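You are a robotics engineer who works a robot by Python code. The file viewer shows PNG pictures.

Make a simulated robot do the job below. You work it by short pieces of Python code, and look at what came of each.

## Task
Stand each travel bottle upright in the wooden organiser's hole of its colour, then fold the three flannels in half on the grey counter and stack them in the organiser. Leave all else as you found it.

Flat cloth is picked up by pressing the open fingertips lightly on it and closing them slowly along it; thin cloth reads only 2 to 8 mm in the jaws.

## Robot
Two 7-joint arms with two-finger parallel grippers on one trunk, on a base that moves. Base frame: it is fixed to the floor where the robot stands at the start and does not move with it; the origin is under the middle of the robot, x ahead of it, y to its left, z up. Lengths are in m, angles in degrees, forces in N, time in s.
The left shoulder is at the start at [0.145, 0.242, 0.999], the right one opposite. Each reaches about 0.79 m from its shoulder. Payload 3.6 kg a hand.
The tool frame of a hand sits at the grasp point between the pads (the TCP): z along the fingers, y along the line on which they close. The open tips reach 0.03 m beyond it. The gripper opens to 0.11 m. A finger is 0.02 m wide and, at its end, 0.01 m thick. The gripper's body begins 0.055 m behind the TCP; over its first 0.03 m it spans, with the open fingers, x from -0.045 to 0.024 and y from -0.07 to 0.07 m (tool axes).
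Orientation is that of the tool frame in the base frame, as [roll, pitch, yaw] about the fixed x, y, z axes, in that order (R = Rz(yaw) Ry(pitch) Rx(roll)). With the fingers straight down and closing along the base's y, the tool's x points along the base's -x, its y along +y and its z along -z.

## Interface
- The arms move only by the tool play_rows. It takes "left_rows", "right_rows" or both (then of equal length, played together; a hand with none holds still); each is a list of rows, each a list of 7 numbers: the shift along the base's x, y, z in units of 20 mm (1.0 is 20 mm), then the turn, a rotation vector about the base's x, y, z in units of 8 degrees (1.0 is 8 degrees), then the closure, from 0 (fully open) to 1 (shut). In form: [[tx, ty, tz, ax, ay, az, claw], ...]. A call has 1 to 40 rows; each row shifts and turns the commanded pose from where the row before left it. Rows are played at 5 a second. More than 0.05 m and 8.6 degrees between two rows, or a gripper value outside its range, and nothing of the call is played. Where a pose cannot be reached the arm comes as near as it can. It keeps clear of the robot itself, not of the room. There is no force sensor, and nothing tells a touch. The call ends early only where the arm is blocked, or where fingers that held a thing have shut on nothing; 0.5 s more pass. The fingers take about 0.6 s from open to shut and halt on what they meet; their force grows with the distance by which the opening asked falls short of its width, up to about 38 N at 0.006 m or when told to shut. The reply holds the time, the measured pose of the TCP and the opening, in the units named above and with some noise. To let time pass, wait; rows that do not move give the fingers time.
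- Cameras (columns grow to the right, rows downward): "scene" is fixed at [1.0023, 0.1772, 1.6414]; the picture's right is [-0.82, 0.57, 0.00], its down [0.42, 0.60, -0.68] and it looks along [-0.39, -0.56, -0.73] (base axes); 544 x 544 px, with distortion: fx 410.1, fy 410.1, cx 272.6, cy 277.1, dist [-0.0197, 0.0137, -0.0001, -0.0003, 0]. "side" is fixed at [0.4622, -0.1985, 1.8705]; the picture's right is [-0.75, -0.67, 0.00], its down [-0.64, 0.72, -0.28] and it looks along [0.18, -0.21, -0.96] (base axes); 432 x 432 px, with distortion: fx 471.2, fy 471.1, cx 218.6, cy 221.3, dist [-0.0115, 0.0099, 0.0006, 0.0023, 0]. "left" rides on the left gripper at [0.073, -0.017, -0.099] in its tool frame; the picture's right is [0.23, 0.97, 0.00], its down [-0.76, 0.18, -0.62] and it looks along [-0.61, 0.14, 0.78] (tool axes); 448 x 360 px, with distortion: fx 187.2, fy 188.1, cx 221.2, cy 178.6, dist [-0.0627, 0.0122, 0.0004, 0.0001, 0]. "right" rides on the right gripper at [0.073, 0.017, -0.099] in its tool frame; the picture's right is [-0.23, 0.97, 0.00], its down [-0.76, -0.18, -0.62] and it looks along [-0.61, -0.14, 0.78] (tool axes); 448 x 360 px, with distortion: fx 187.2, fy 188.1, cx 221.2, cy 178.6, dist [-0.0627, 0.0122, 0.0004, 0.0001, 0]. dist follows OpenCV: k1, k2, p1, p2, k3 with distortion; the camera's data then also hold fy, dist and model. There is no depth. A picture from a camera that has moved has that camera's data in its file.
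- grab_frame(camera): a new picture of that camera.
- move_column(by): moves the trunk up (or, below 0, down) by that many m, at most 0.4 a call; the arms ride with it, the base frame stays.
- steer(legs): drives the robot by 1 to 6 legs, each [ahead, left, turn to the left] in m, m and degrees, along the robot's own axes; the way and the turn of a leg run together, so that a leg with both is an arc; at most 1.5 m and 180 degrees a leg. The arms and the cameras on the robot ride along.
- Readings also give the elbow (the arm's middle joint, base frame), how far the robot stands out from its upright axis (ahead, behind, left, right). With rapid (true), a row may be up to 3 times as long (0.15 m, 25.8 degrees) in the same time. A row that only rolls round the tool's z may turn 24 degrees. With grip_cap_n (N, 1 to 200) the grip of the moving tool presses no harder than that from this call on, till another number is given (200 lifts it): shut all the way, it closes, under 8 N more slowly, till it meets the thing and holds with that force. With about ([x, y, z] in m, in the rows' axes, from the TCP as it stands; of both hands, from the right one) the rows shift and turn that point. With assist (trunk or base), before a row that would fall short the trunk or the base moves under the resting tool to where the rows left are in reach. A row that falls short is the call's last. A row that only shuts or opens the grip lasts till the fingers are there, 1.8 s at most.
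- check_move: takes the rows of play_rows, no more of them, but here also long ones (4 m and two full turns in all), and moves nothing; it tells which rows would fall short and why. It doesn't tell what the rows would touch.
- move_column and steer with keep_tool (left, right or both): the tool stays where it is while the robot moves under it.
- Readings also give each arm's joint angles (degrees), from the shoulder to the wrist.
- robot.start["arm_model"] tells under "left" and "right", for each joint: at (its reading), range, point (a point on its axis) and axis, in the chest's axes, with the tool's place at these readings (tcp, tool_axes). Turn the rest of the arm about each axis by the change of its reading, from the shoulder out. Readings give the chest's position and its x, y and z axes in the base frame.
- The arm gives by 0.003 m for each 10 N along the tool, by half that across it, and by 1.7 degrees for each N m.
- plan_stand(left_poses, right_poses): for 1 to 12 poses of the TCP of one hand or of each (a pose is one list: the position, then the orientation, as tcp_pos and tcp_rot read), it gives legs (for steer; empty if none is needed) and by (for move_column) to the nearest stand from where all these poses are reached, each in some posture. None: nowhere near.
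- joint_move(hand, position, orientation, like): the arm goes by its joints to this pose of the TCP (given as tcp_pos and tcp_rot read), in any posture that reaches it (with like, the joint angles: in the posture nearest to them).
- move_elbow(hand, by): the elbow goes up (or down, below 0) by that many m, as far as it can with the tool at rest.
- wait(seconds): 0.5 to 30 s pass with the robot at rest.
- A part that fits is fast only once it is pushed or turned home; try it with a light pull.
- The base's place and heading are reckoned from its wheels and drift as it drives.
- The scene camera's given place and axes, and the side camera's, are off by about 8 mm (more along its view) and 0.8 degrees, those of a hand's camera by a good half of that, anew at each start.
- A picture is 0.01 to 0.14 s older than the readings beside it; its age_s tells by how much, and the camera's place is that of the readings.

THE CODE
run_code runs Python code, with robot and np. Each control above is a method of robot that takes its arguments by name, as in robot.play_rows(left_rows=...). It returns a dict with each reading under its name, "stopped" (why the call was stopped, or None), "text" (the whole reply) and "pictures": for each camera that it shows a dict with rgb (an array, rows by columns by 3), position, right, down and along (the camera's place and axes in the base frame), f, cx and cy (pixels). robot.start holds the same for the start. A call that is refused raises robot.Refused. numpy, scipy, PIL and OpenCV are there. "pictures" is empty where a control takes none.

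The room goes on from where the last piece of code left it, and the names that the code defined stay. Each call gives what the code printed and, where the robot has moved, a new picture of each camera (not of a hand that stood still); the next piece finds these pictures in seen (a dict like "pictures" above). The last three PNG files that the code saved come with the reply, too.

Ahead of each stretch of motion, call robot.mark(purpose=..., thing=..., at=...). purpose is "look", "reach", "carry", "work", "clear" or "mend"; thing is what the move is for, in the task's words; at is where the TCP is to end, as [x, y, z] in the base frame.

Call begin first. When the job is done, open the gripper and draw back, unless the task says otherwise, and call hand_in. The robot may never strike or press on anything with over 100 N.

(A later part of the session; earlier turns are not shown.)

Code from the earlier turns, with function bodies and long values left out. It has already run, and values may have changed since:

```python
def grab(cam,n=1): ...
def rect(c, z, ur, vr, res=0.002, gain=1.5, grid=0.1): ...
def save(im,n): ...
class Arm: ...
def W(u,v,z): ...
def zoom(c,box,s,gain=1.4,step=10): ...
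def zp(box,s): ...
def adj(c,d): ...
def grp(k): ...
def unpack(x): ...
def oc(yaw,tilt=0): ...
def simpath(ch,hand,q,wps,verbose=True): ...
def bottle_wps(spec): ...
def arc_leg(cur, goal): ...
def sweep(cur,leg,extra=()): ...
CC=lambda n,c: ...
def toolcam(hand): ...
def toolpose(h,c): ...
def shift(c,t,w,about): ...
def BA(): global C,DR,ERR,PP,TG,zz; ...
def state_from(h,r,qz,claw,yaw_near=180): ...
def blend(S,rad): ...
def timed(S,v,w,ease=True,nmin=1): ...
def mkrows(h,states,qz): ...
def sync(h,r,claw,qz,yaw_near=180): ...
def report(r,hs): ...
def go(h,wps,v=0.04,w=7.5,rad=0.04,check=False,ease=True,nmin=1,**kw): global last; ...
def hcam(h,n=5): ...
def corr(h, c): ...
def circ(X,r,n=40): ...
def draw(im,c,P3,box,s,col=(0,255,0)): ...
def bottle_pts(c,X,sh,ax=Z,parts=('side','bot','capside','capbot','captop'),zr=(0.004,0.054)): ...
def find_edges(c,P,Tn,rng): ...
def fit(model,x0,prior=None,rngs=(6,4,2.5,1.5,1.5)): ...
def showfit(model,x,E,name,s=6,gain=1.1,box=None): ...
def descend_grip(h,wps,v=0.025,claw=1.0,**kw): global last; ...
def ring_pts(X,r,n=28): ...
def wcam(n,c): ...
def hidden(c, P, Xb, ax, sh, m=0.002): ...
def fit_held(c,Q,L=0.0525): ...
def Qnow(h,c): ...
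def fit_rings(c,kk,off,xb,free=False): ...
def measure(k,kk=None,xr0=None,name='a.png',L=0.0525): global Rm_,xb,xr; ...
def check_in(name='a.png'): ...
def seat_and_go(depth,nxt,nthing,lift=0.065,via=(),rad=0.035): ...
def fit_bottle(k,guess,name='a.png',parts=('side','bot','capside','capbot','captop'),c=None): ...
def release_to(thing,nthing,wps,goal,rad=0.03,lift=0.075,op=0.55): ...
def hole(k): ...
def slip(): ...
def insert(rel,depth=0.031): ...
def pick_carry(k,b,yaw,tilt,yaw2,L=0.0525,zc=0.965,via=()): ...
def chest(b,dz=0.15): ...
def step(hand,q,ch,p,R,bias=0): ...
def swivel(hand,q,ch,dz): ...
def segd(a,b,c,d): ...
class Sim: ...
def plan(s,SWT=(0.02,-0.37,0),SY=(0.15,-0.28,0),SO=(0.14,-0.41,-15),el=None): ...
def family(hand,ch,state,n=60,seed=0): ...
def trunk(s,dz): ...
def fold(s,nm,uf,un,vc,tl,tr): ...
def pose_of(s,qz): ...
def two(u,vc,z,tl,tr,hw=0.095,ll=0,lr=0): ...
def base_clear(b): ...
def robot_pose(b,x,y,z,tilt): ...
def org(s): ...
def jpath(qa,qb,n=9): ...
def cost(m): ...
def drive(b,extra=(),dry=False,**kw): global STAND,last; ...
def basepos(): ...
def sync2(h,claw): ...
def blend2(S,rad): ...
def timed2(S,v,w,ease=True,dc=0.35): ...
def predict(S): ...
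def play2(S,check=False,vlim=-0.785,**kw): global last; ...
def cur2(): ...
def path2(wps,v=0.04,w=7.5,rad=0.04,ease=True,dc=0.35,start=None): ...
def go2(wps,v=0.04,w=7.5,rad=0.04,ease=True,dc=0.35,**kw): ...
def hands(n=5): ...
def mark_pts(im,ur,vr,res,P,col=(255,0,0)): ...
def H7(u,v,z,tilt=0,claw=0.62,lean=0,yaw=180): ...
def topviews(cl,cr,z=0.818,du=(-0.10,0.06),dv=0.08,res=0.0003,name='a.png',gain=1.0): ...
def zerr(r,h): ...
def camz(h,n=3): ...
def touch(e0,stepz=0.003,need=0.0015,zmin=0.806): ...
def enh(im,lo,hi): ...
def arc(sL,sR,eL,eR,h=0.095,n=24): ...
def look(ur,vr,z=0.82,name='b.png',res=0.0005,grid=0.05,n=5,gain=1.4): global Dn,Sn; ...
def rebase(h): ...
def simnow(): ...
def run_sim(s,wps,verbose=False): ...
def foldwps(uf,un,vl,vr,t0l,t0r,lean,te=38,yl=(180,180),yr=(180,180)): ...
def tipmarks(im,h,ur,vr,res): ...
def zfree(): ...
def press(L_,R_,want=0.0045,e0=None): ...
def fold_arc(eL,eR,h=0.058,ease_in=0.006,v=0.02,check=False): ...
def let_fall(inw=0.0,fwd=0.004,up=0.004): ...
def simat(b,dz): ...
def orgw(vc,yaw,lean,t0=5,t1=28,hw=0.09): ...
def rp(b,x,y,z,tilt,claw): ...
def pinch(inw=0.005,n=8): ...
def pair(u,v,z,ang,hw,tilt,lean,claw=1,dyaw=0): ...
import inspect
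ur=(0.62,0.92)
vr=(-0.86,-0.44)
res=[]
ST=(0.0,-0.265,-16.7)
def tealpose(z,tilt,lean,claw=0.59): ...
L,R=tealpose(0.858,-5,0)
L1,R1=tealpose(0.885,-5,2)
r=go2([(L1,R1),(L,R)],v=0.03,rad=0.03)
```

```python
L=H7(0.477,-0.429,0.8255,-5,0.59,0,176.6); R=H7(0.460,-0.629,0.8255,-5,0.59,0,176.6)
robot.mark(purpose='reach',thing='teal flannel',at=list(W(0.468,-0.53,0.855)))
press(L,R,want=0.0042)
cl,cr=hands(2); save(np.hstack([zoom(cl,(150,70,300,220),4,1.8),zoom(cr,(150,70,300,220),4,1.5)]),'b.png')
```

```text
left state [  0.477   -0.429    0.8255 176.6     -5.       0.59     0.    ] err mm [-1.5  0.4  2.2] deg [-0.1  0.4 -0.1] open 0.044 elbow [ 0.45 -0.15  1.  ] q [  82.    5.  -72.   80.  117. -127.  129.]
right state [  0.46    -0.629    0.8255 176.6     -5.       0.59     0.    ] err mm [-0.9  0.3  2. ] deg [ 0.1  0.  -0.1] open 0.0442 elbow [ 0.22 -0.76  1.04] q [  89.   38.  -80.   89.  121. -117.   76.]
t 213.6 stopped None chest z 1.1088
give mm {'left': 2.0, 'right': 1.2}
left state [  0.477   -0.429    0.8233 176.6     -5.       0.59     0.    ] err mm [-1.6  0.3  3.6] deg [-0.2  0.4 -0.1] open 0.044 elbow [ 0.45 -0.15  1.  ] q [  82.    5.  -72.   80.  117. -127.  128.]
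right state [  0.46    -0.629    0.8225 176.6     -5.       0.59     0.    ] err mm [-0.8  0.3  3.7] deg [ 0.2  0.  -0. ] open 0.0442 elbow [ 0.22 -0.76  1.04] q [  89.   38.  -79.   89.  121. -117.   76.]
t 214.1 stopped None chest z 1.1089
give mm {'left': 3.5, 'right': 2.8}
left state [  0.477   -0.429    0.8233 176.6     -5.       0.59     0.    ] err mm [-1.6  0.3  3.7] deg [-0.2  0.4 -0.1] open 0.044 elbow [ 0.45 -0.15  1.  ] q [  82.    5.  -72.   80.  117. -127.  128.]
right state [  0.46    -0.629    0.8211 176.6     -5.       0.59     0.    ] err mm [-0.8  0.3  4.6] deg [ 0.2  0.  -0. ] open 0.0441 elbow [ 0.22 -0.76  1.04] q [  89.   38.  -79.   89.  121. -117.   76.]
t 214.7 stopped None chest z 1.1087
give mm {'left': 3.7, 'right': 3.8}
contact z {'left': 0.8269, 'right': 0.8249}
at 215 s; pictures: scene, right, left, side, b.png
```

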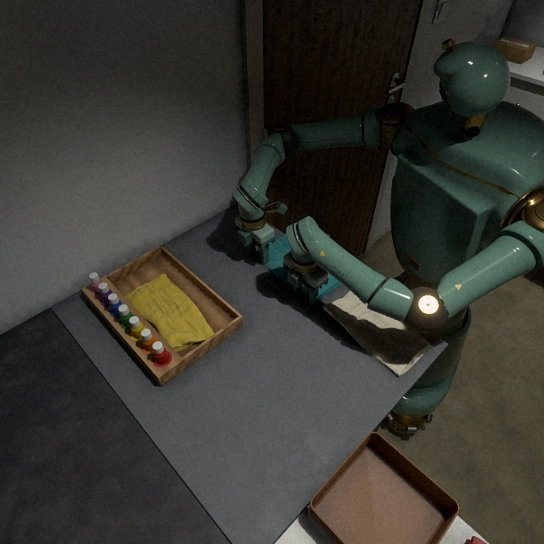

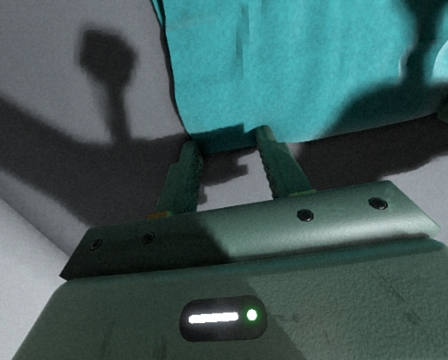

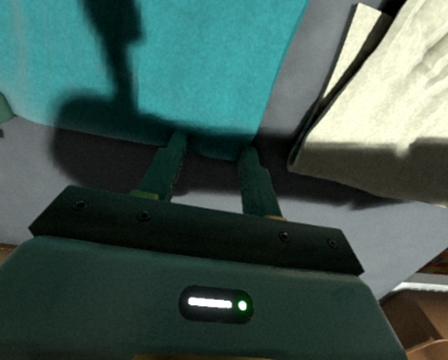

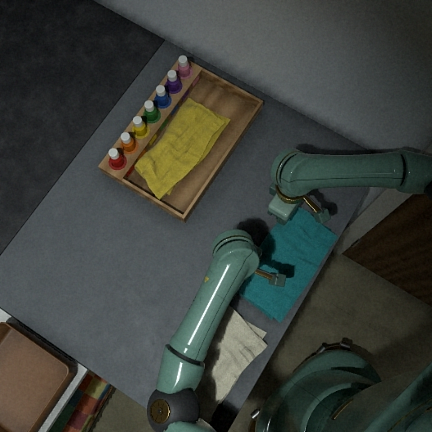

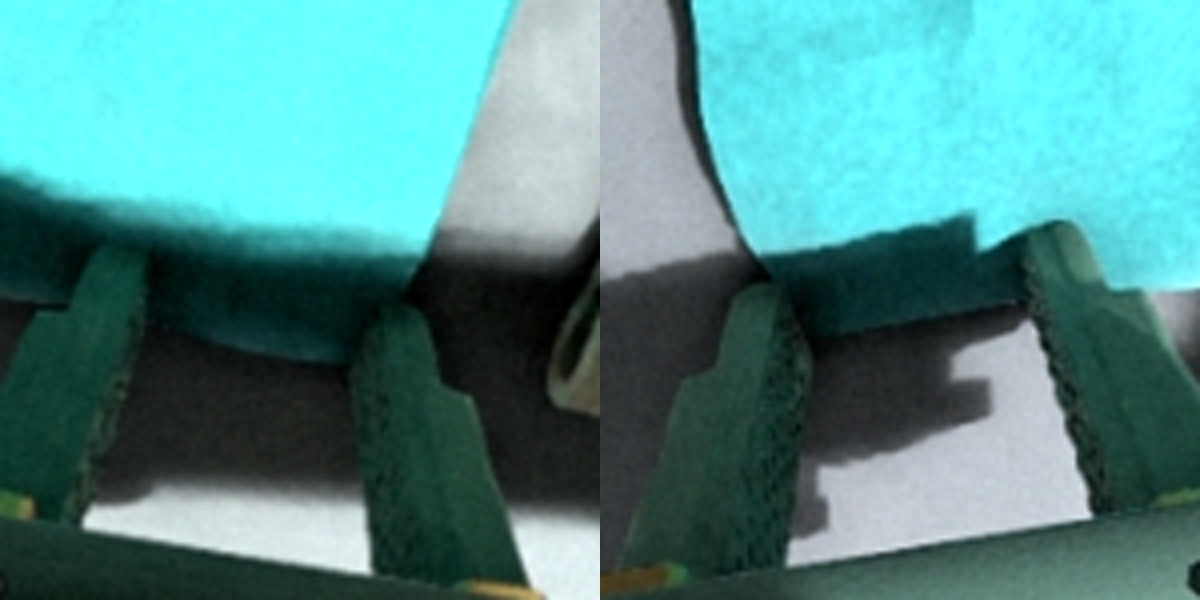

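```python
r=pinch(0.011)
```

```text
left state [  0.477   -0.44     0.8233 176.6     -5.       1.       0.    ] err mm [-1.   0.4  3.7] deg [-0.1  0.1 -0.1] open 0.0037 elbow [ 0.45 -0.16  1.  ] q [  83.    3.  -72.   77.  116. -127.  128.]
right state [  0.46    -0.618    0.8211 176.6     -5.       1.       0.    ] err mm [0.  0.7 5.1] deg [ 0.1 -0.1 -0. ] open 0.007 elbow [ 0.23 -0.76  1.04] q [  89.   37.  -80.   90.  121. -117.   77.]
t 216.6 stopped None chest z 1.1086
at 217 s; pictures: scene, right, left, side, a.png
```

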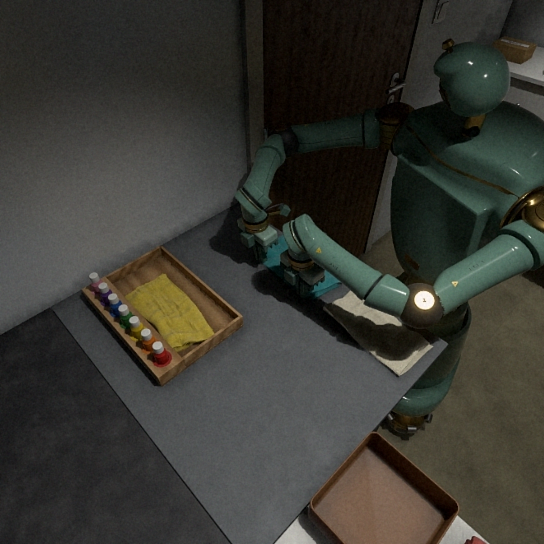

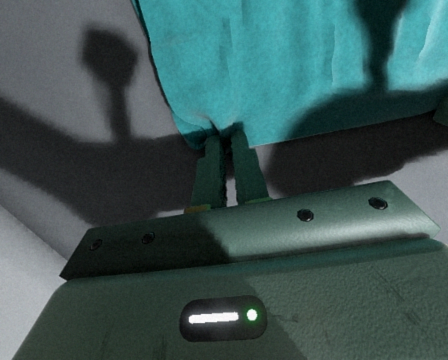

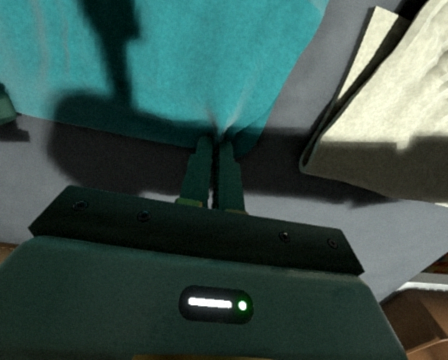

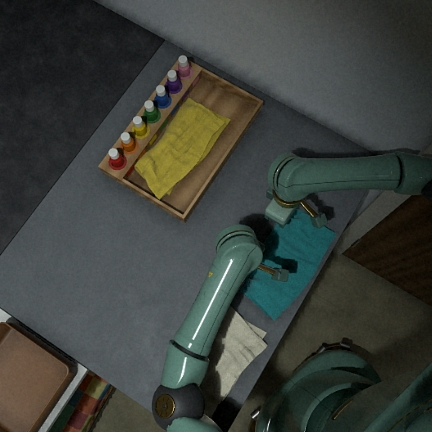

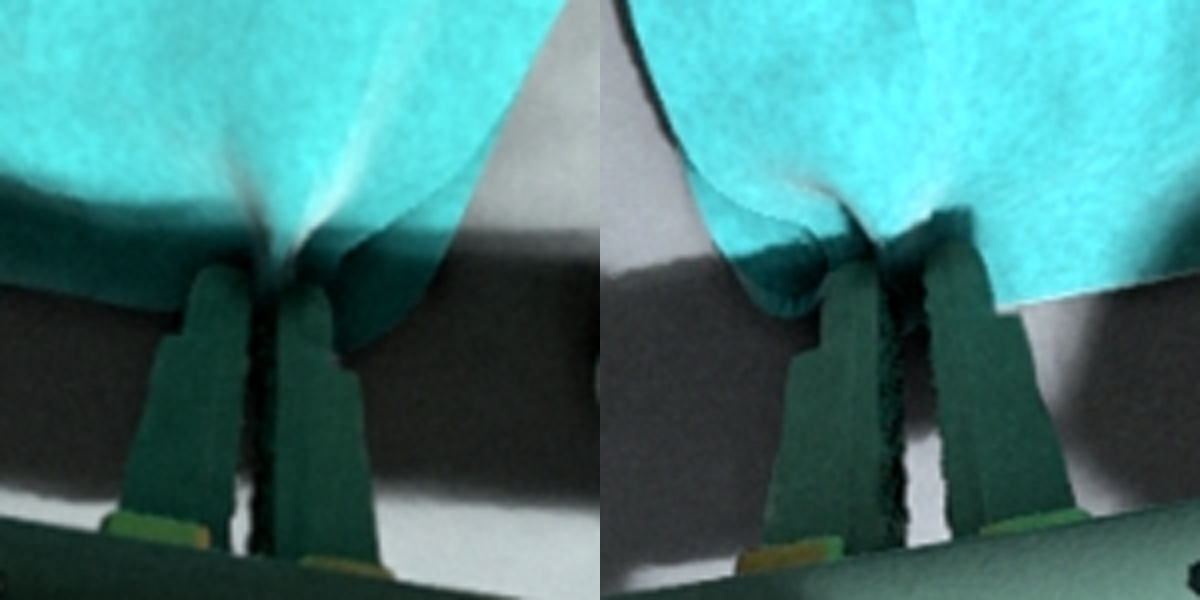

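```python
SO=(0.10,-0.32,-16.7)
b0=basepos(); dU,dV=SO[0]-b0[0],SO[1]-b0[1]; print(dU,dV)
HW=0.0885;VC=-0.641
w1=[pair(0.478,-0.535,0.852,-5,HW,-5,2,dyaw=1),pair(0.535,VC-dV,0.895,0,HW,-4,12,dyaw=-2)]
w2=[pair(0.68,VC,0.90,0,HW,4,14,dyaw=-3),pair(0.74,VC,0.89,0,HW,14,15,dyaw=-3),pair(0.78,VC,0.878,0,HW,21,14,dyaw=-3),pair(0.802,VC,0.85,0,HW,26,12,dyaw=-3)]
s=simnow(); print(run_sim(s,w1,True)); s.drive(SO); print(run_sim(s,w2,True))
drive(SO,dry=True)
```

```text
0.09806074237060408 -0.05801990671074492
          e0.000 vmin -0.76 | el [ 0.46 -0.16  1.02] q [  86    3  -71   77  118 -127  127] | el [ 0.24 -0.76  1.06] q [  94   37  -81   89  125 -121   80] arms 0.18
          e0.000 vmin -0.76 | el [ 0.45 -0.19  1.04] q [  88   -3  -61   63  110 -120  114] | el [ 0.28 -0.72  1.09] q [ 100   27  -83   68  122 -129   71] arms 0.18
(np.float64(0.00019687263009590214), np.float64(-0.7571997265713329), np.float64(20.28182090392038), np.float64(1.0095105463903968))
drive     e0.000 vmin -0.77 | el [ 0.55 -0.24  1.04] q [  88   -3  -61   63  110 -120  114] | el [ 0.38 -0.77  1.09] q [ 100   27  -83   68  122 -129   71] arms 0.18
          e0.000 vmin -0.77 | el [ 0.55 -0.24  1.04] q [  89   -3  -60   60   99 -113  106] | el [ 0.39 -0.76  1.09] q [  99   23  -79   62  108 -121   64] arms 0.18
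          e0.000 vmin -0.77 | el [ 0.55 -0.25  1.04] q [  89   -3  -61   53   85 -101   95] | el [ 0.4  -0.73  1.07] q [  97   17  -76   52   91 -104   51] arms 0.18
          e0.000 vmin -0.77 | el [ 0.54 -0.26  1.05] q [ 90  -6 -63  45  76 -91  89] | el [ 0.41 -0.71  1.07] q [ 95  13 -75  43  83 -90  41] arms 0.18
          e0.000 vmin -0.77 | el [ 0.53 -0.27  1.04] q [ 89  -9 -67  36  68 -81  84] | el [ 0.42 -0.7   1.05] q [ 93  10 -75  36  78 -77  34] arms 0.18
(np.float64(0.0001652063457503443), np.float64(-0.7654536683667525), np.float64(14.23024526538157), np.float64(1.0381417625593192))
leg [ 0.111 -0.027  0.3  ]
{'bin': 0.116, 'pedal': 0.117, 'leg': 0.041, 'wall': 0.221} min v of extras [np.float64(-0.816)] end [ 0.15 -0.3 ]
at 217 s; pictures: none, as the robot has not moved
```

```python
robot.mark(purpose='carry',thing='teal flannel',at=list(W(0.80,VC,0.875)))
r=go2(w1,v=0.02,rad=0.02)
if r and not r['stopped'] and min(r['left_opening'],r['right_opening'])>0.002:
    r=drive(SO)
    for h in('left','right'): sync2(h,1.0)
    print(cur2().round(3))
Dn=grab('side',1); Sn=grab('scene',1)
save(np.hstack([zoom(Dn,(100,60,340,280),4,1.3),zoom(Sn,(100,180,340,400),4,1.5)]),'b.png')
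```

```text
left state [  0.535   -0.4945   0.895  178.      -4.       1.      12.    ] err mm [-0.6 -0.7 -0.4] deg [ 0.1  0.2 -0.1] open 0.0036 elbow [ 0.44 -0.19  1.04] q [  88.   -4.  -60.   61.  109. -121.  113.]
right state [  0.535   -0.6715   0.895  178.      -4.       1.      12.    ] err mm [-0.   1.5  0.7] deg [ 0.3 -0.1 -0.2] open 0.0039 elbow [ 0.28 -0.72  1.09] q [ 100.   26.  -83.   67.  122. -129.   71.]
t 218.7 stopped None chest z 1.1076
leg [ 0.111 -0.027  0.3  ]
{'bin': 0.116, 'pedal': 0.117, 'leg': 0.041, 'wall': 0.221} min v of extras [np.float64(-0.773)] end [ 0.15 -0.3 ]
base [  0.093  -0.322 -16.2  ] stopped None t 221.4
left [ 0.635 -0.543  0.923] [-168.1, -3.7, -173.3] 0.0036 elbow [ 0.54 -0.25  1.03]
right [ 0.638 -0.718  0.925] [-168.3, -3.4, -173.4] 0.0039 elbow [ 0.38 -0.77  1.09]
[  0.633  -0.549   0.894 178.316  -4.135   1.     11.88    0.636  -0.724   0.895 178.143  -3.856   1.     11.685]
at 222 s; pictures: scene, right, left, side, b.png
```

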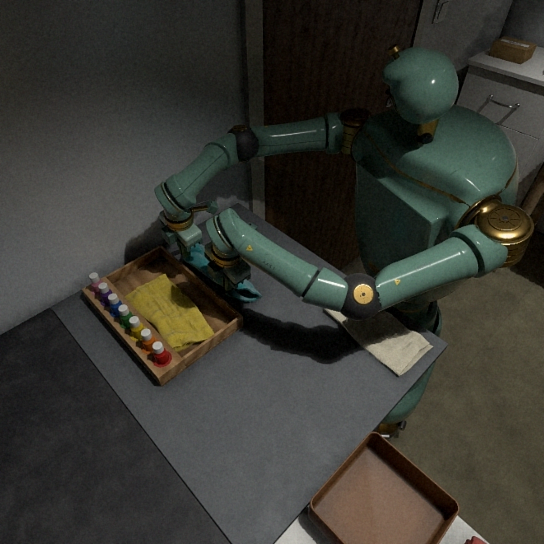

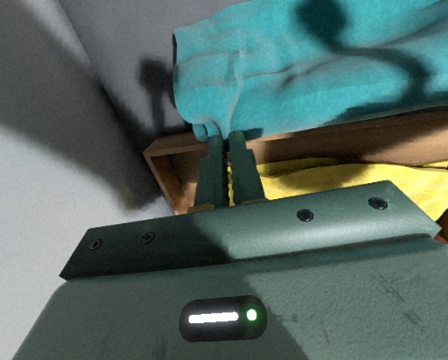

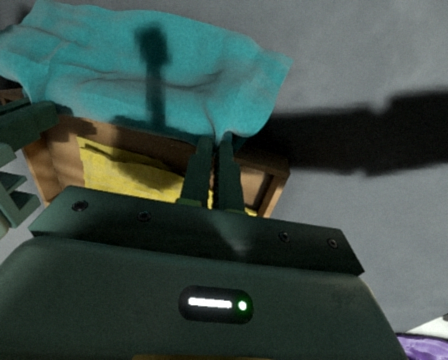

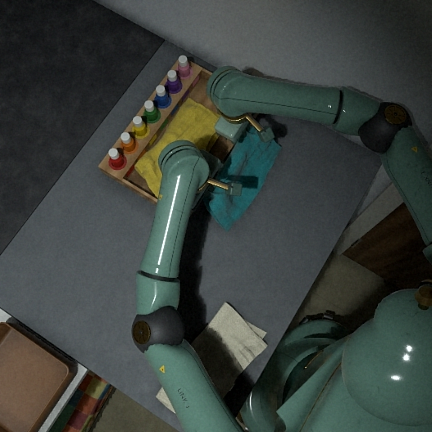

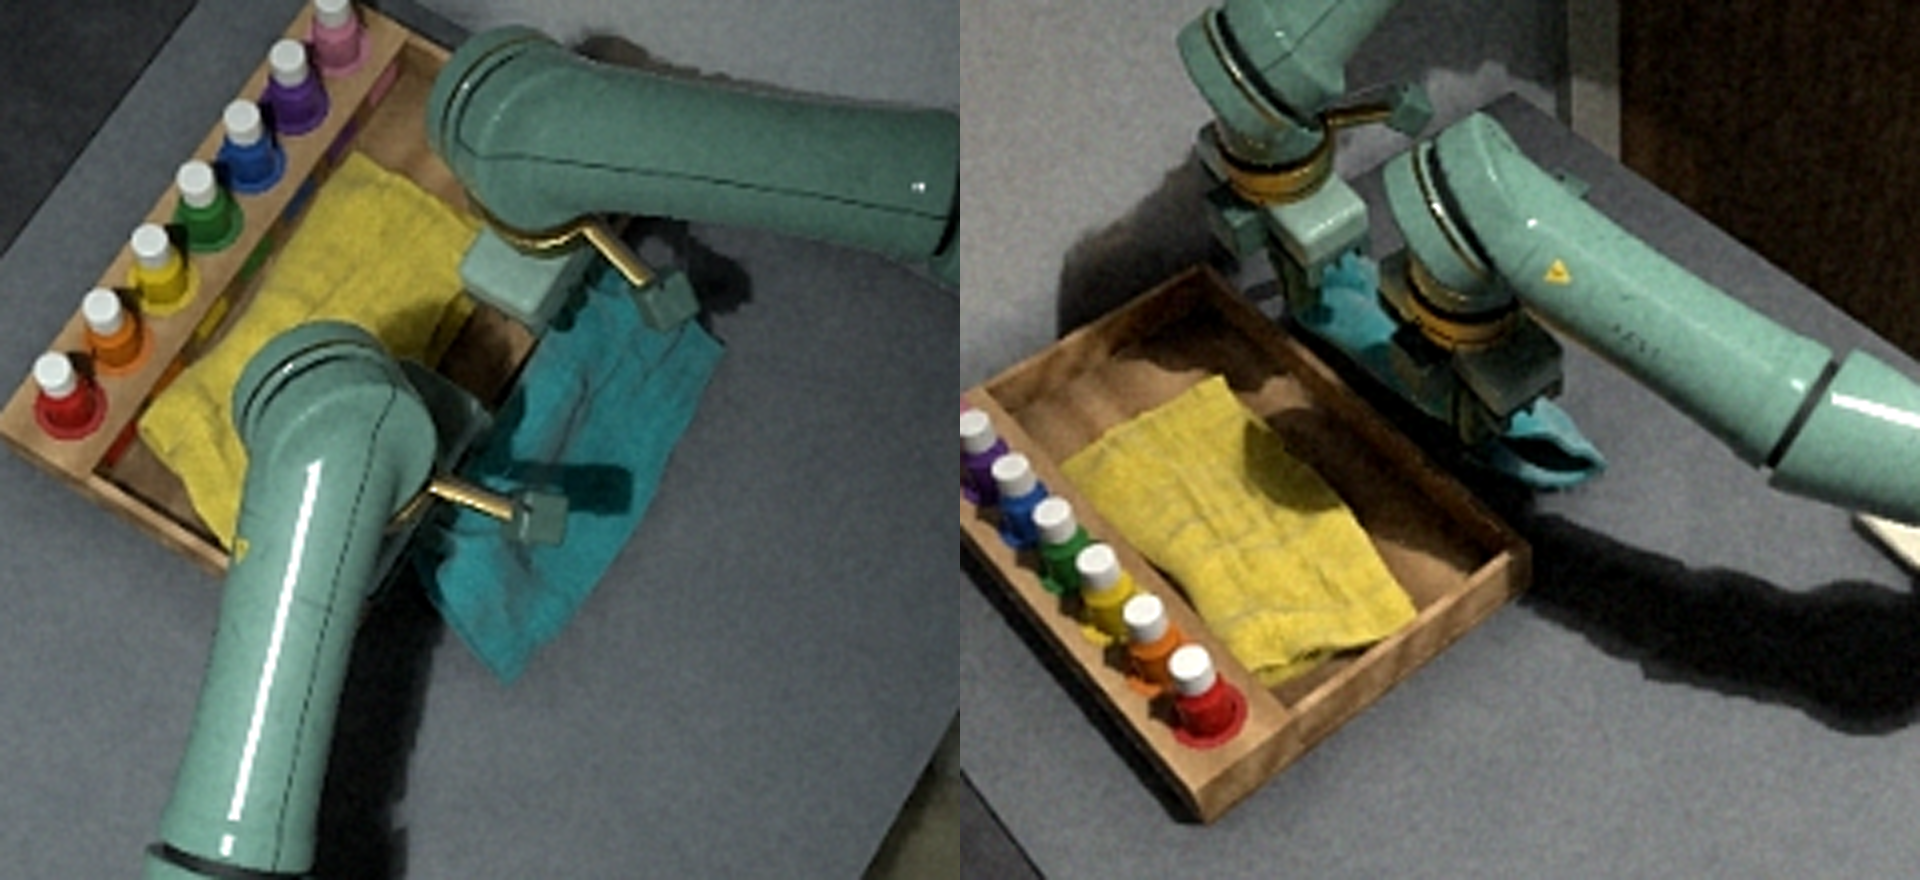

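```python
VC=-0.638;HW=0.0875
w2=[pair(0.68,VC,0.905,0,HW,4,14,dyaw=-3),pair(0.74,VC,0.90,0,HW,14,15,dyaw=-3),pair(0.778,VC,0.884,0,HW,21,14,dyaw=-3)]
r=go2(w2,v=0.018,rad=0.03)
Dn=grab('side',1); Sn=grab('scene',1)
save(np.hstack([rect(wcam('side',Dn),0.83,ur,vr,0.0005,2.0,0.05),rect(wcam('scene',Sn),0.83,ur,vr,0.0005,2.2,0.05)]),'b.png')
cl,cr=hands(1)
save(np.hstack([zoom(cl,(0,0,448,260),2,1.5),zoom(cr,(0,0,448,260),2,1.3)]),'a.png')
```

```text
left state [  0.778   -0.5505   0.884  177.      21.       1.      14.    ] err mm [-0.5 -0.3  0.5] deg [ 0.   0.3 -0.1] open 0.0036 elbow [ 0.53 -0.26  1.05] q [ 90.  -6. -62.  43.  76. -92.  87.]
right state [  0.778   -0.7255   0.884  177.      21.       1.      14.    ] err mm [-0.7  0.6  0.2] deg [0.1 0.1 0. ] open 0.0039 elbow [ 0.41 -0.71  1.07] q [ 96.  13. -76.  43.  84. -91.  42.]
t 224.2 stopped None chest z 1.1076
at 224 s; pictures: scene, right, left, side, b.png, a.png
```

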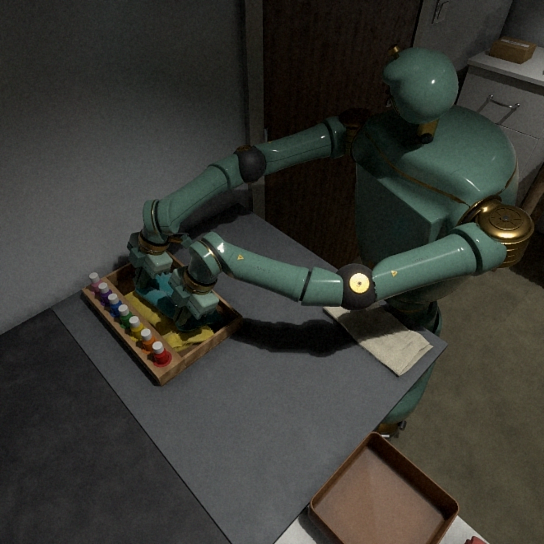

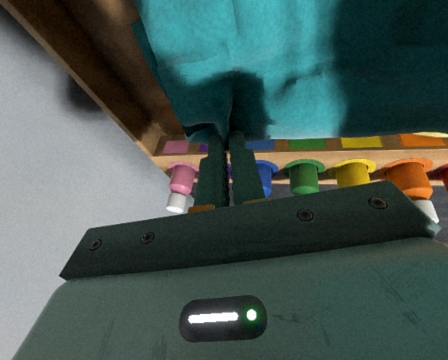

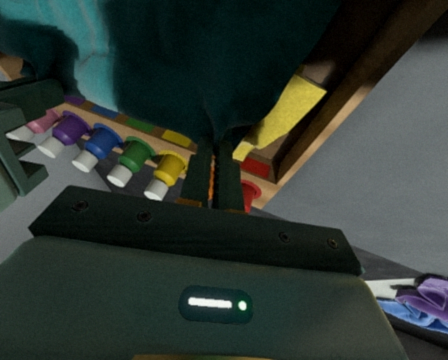

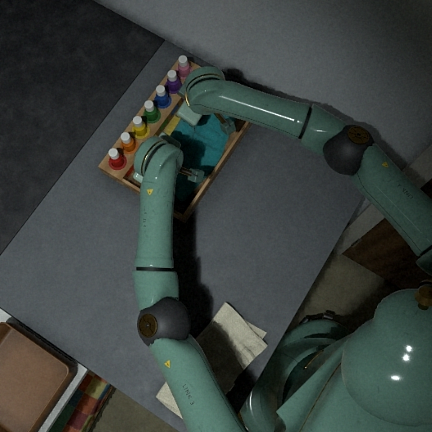

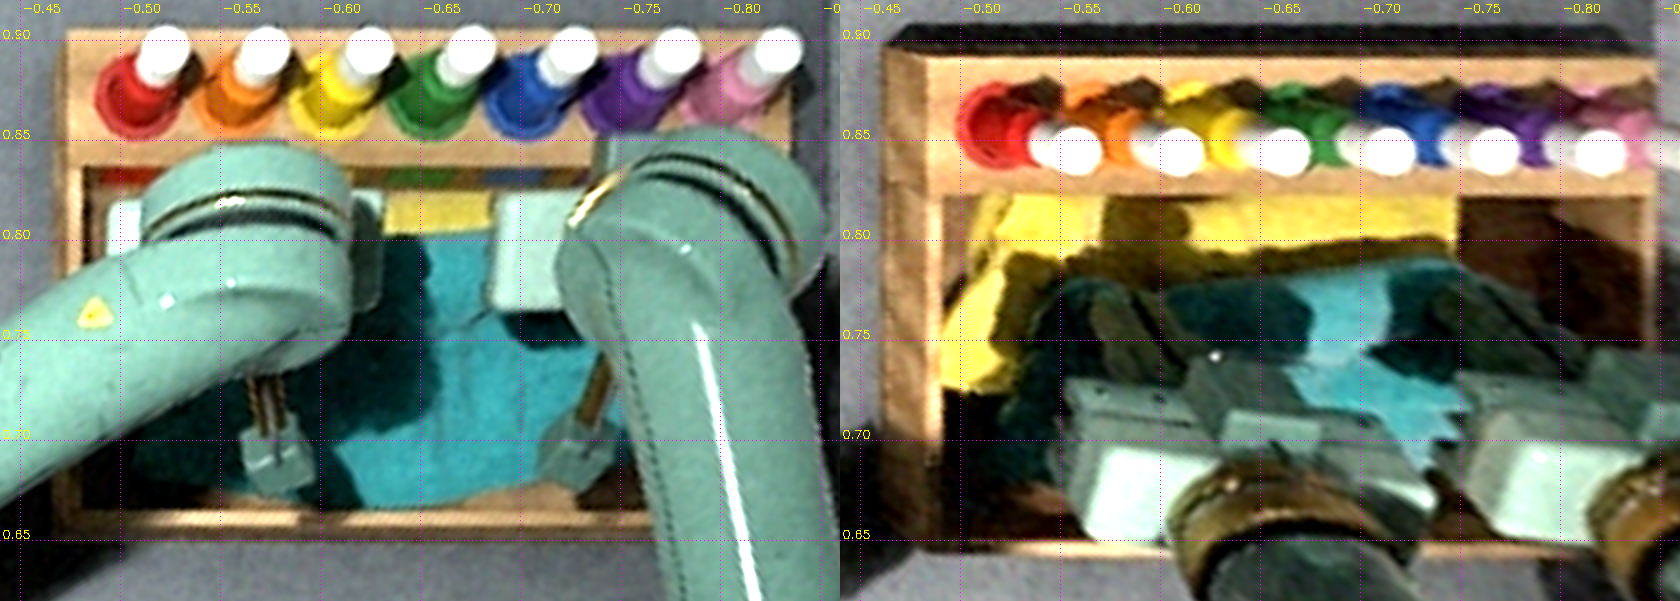

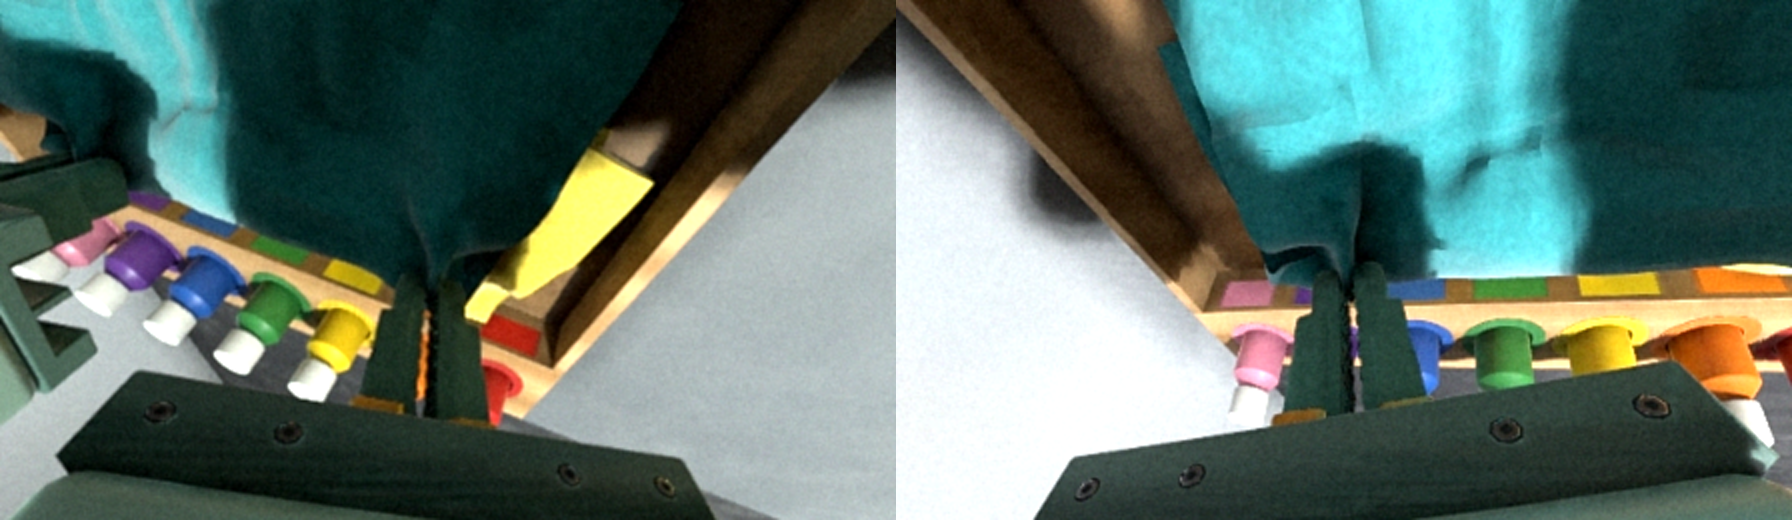

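```python
VC=-0.637
wp=[pair(0.795,VC,0.866,0,HW,24,13,dyaw=-3),pair(0.799,VC,0.849,0,HW,26,12,dyaw=-3)]
r=go2(wp,v=0.014,rad=0.01)
if r and not r['stopped']:
    robot.mark(purpose='clear',thing='teal flannel',at=list(W(0.75,VC,0.965)))
    a=cur2(); b=np.r_[pair(0.799,VC,0.853,0,HW+0.004,26,12,claw=0.6,dyaw=-3)]
    S1=np.array([a+(b-a)*f for f in (0.25,0.5,0.75,1,1)])
    S2=path2([pair(0.794,VC,0.882,0,HW+0.004,24,13,claw=0.59,dyaw=-3),pair(0.75,VC,0.94,0,HW+0.006,12,14,claw=0.59,dyaw=-3)],v=0.025,rad=0.015,start=b)
    r=play2(np.vstack([S1,S2]))
    Dn=grab('side',2); Sn=grab('scene',2)
    save(np.hstack([rect(wcam('side',Dn),0.83,ur,vr,0.0005,2.0,0.05),rect(wcam('scene',Sn),0.83,ur,vr,0.0005,2.2,0.05)]),'b.png')
    cl,cr=hands(2)
    save(np.hstack([rect(cl,0.83,ur,vr,0.0005,1.6,0.05),rect(cr,0.83,ur,vr,0.0005,1.2,0.05)]),'a.png')
```

```text
left state [  0.799   -0.5495   0.849  177.      26.       1.      12.    ] err mm [-1.5  0.4  2.1] deg [-0.2 -0.  -0.2] open 0.0036 elbow [ 0.53 -0.27  1.04] q [ 88.  -9. -65.  37.  67. -82.  83.]
right state [  0.799   -0.7245   0.849  177.      26.       1.      12.    ] err mm [-1.4  1.2  2.9] deg [ 0.2  0.1 -0.2] open 0.0039 elbow [ 0.41 -0.7   1.06] q [ 93.  11. -75.  37.  78. -78.  36.]
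t 225.5 stopped None chest z 1.108
left state [  0.75    -0.5435   0.94   177.      12.       0.59    14.    ] err mm [-0.8  0.9  0.7] deg [ 0.1 -0.3 -0.1] open 0.0442 elbow [ 0.54 -0.26  1.07] q [  94.   -7.  -54.   45.   88. -109.   92.]
right state [  0.75    -0.7305   0.94   177.      12.       0.59    14.    ] err mm [0.1 0.8 0.2] deg [ 0.1 -0.  -0.2] open 0.0443 elbow [ 0.42 -0.69  1.11] q [ 102.   10.  -71.   37.   93. -110.   45.]
t 228.3 stopped None chest z 1.1077
at 228 s; pictures: scene, right, left, side, b.png, a.png
```

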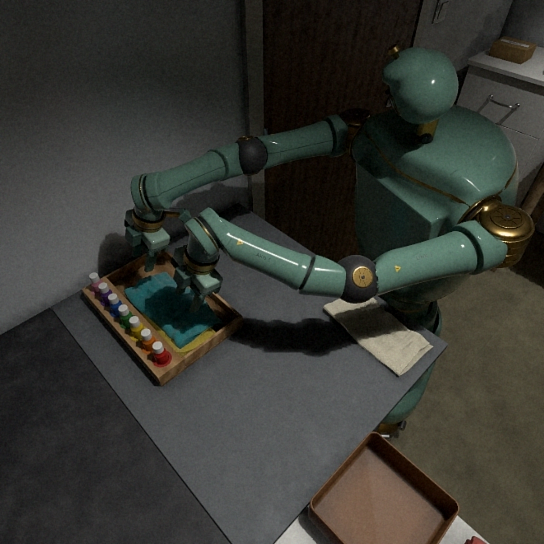

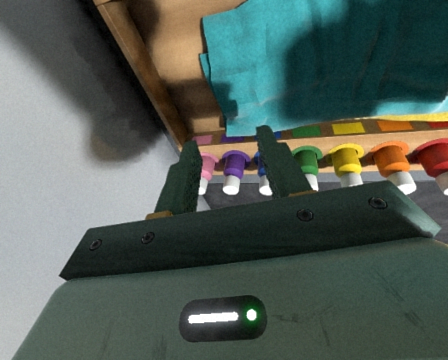

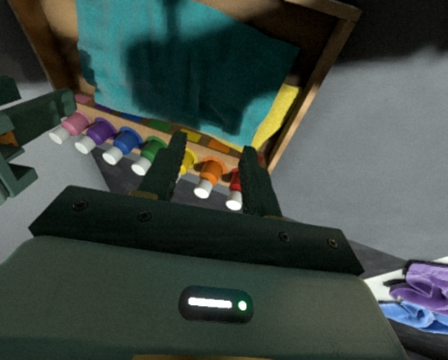

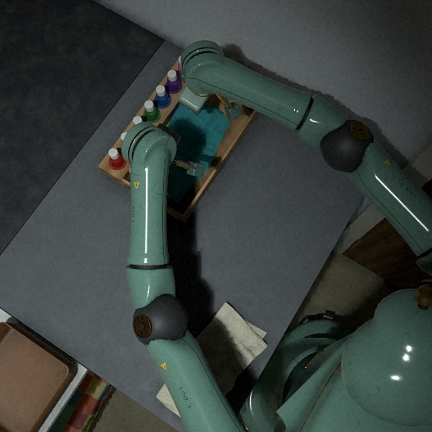

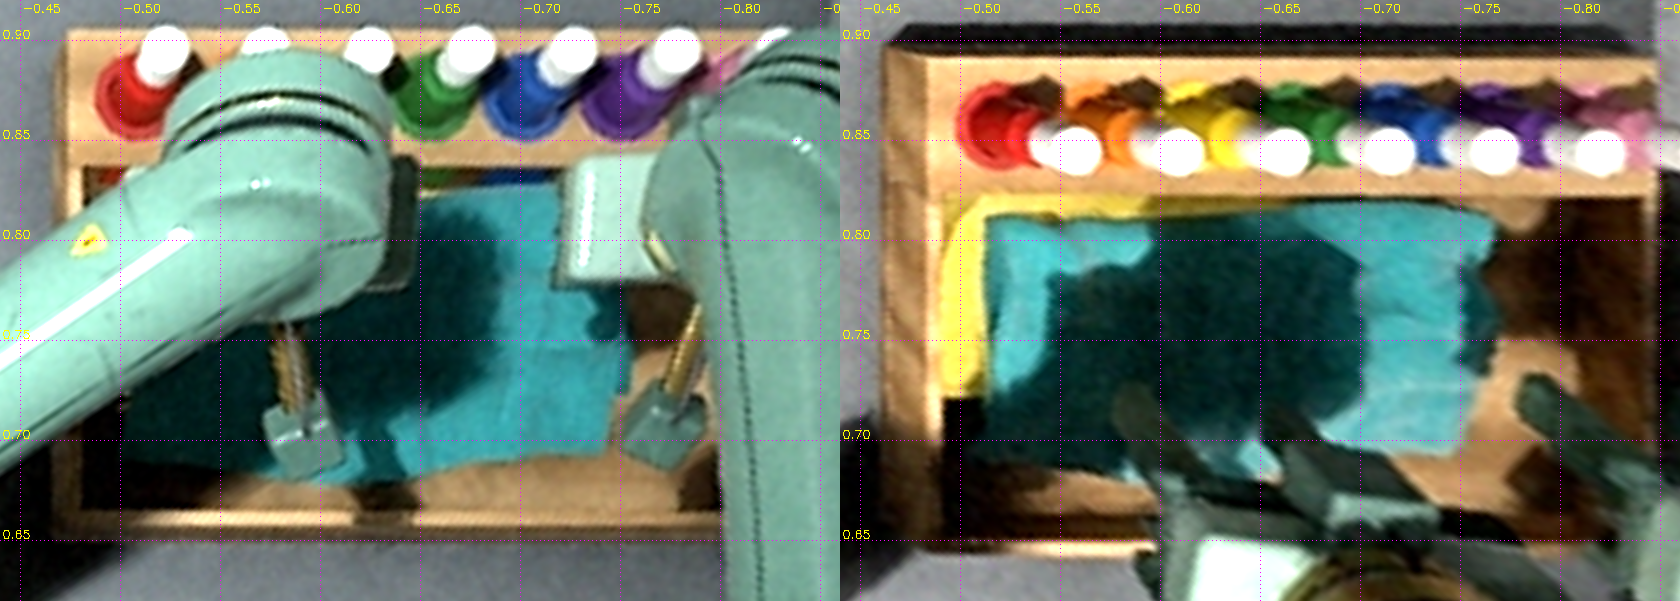

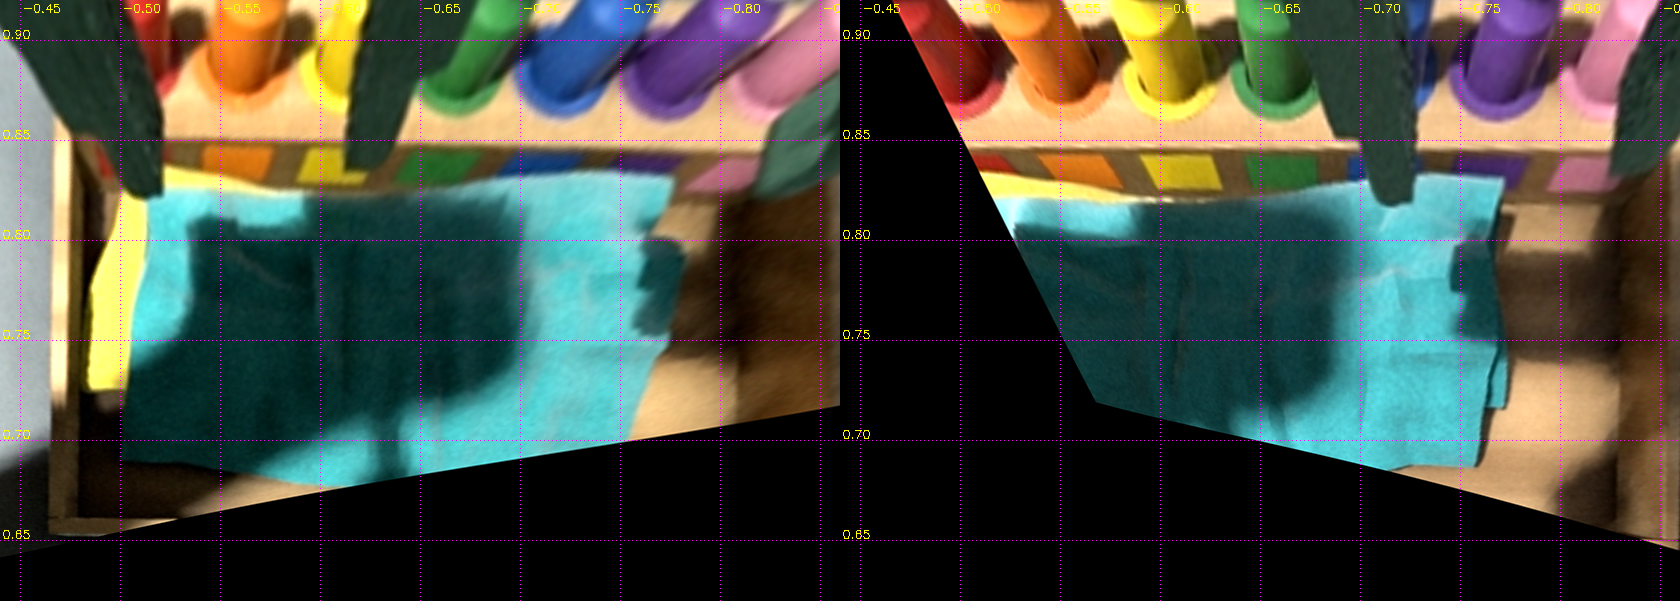

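```python
cl,cr=hands(8)
ur3=(0.66,0.85)
save(np.hstack([rect(cl,0.825,ur3,(-0.62,-0.46),0.0002,3.5,0.02),rect(cr,0.825,ur3,(-0.82,-0.66),0.0002,1.2,0.02)]),'a.png')
Sn=grab('scene',8); Dn=grab('side',8)
g=lambda im:(255*(np.clip(im,0,255)/255.)**0.55).astype(np.uint8)
save(np.hstack([g(zoom(cl,(200,10,340,170),6,1.6)),g(zoom(Sn,(115,250,235,370),8,1.6))]),'b.png')
```

```text
at 228 s; pictures: a.png, b.png
```

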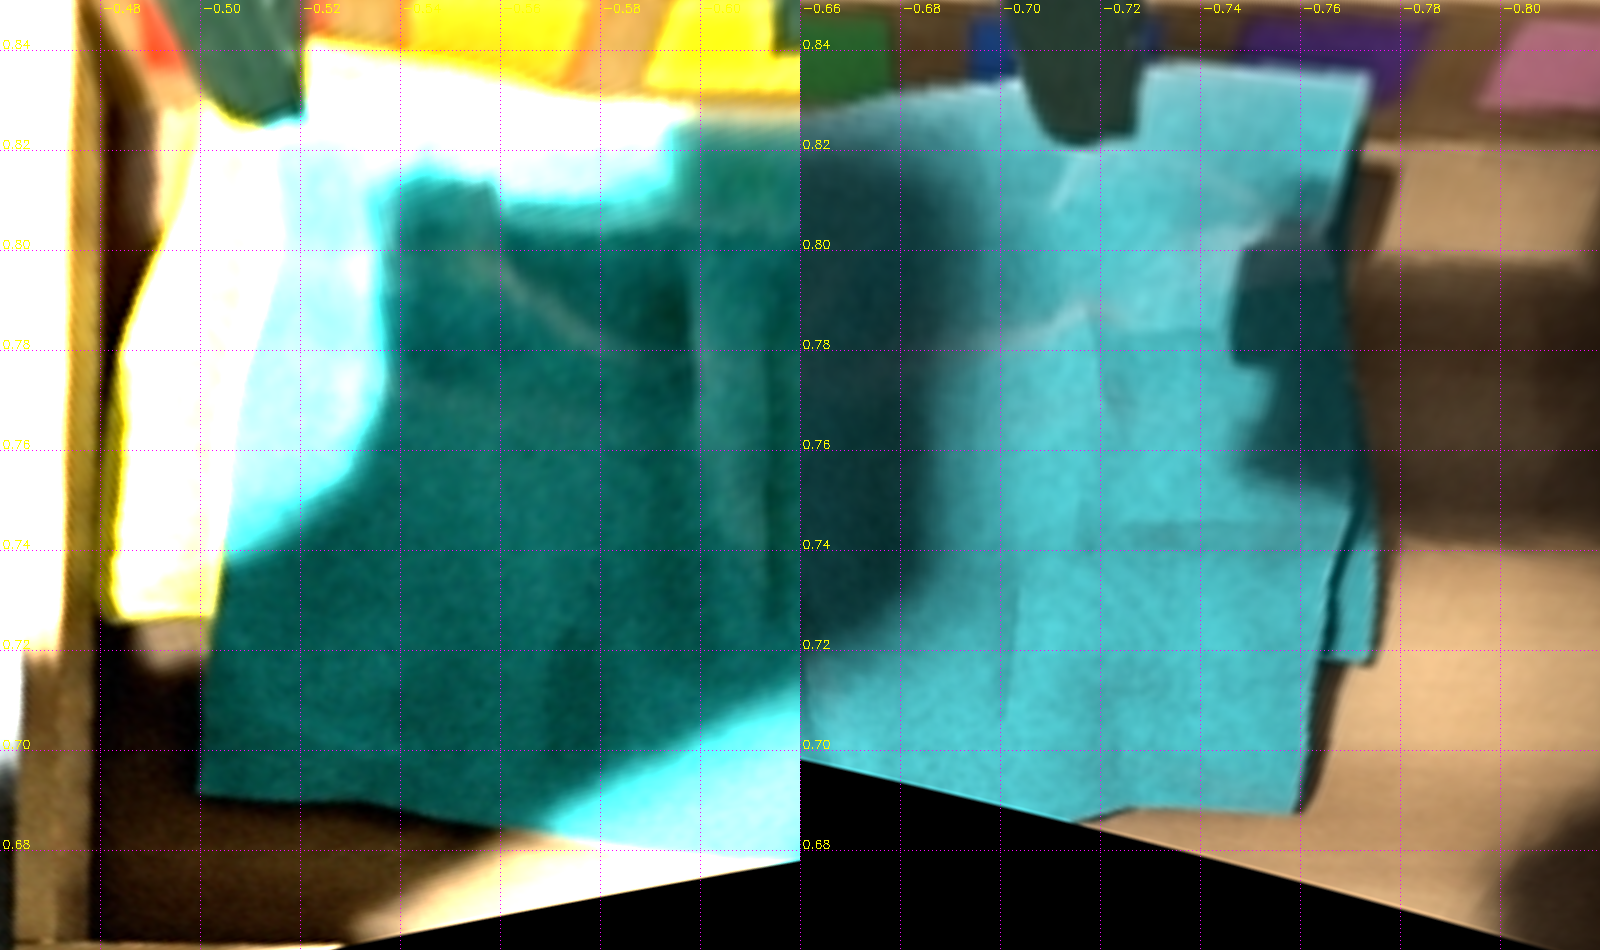

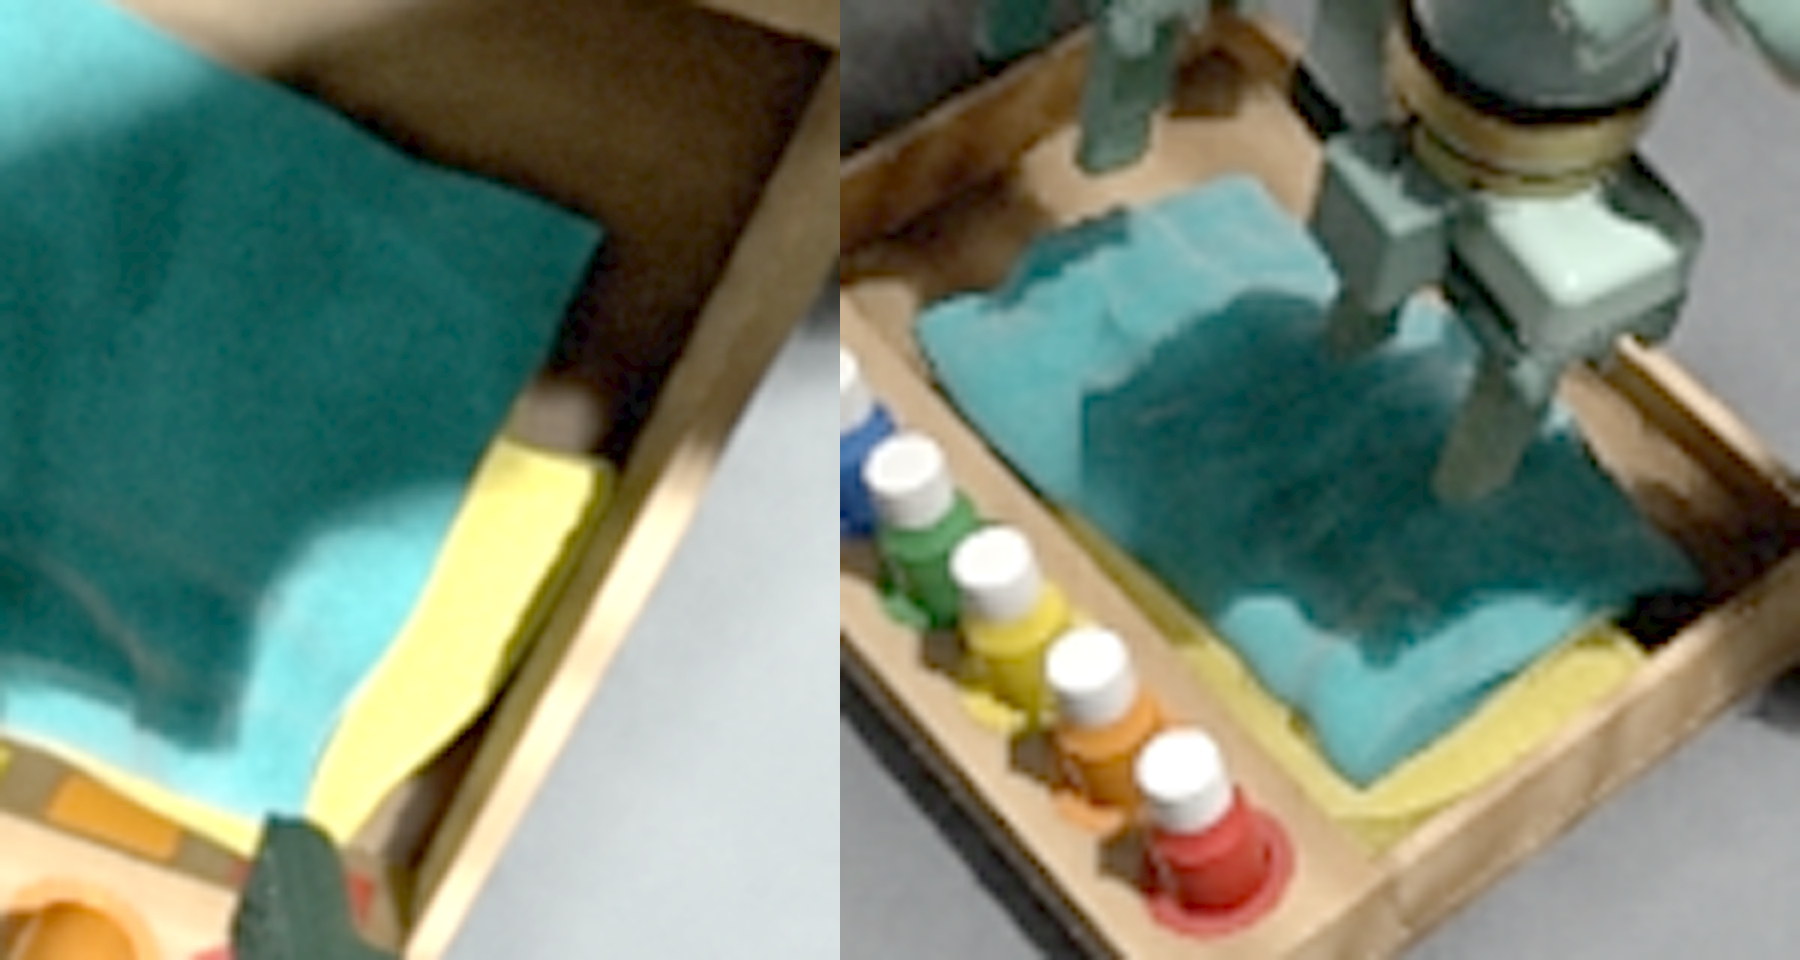

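```python
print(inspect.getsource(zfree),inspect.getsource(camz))
for tilt,lean in((18,0),(22,0),(22,3)):
    s=simnow()
    w=[(H7(0.752,-0.567,z,tilt,0.59,lean,180),H7(0.752,-0.722,z,tilt,0.59,lean,180)) for z in (0.87,0.838)]+[(H7(0.772,-0.571,z,tilt,0.59,lean,180),H7(0.776,-0.728,z,tilt,0.59,lean,180)) for z in (0.838,0.88)]
    print(tilt,lean,run_sim(s,w,True))
```

```text
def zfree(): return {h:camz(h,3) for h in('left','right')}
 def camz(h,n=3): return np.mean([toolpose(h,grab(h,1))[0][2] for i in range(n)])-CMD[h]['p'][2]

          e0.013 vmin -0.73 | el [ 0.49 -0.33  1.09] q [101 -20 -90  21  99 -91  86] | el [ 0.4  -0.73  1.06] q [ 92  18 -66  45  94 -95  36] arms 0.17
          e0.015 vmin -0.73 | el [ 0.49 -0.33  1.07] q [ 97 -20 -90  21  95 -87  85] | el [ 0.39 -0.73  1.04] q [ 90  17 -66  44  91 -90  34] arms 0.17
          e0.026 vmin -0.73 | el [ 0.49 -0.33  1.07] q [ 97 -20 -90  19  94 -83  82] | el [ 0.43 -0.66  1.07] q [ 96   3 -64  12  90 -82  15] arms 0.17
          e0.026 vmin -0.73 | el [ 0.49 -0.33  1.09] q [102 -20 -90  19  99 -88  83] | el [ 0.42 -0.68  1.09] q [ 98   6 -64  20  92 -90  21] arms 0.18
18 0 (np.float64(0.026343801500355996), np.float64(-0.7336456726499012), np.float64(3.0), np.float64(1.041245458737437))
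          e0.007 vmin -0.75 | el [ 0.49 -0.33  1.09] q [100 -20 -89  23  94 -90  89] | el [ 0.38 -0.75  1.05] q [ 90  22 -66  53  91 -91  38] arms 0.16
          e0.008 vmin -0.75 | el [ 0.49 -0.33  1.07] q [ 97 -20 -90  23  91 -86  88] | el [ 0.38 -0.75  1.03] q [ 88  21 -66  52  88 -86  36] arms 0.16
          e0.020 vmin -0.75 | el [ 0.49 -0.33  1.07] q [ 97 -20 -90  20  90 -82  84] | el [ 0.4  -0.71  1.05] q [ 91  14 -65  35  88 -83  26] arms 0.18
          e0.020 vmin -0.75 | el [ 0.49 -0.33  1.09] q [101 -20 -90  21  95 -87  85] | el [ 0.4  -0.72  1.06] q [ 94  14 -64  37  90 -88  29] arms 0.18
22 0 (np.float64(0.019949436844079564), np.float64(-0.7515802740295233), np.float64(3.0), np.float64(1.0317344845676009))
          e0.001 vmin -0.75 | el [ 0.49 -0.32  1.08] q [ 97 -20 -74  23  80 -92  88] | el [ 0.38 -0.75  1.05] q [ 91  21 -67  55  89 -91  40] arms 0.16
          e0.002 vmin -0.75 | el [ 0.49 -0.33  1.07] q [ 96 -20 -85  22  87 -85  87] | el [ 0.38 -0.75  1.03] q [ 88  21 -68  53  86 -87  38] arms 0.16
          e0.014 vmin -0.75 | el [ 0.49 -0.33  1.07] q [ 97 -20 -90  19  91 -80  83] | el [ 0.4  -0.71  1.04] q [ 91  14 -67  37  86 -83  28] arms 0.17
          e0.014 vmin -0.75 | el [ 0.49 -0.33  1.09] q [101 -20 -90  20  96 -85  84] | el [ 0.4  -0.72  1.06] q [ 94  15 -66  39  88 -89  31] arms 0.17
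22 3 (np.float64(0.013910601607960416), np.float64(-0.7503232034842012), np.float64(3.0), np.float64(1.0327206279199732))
at 228 s; pictures: none, as the robot has not moved
```

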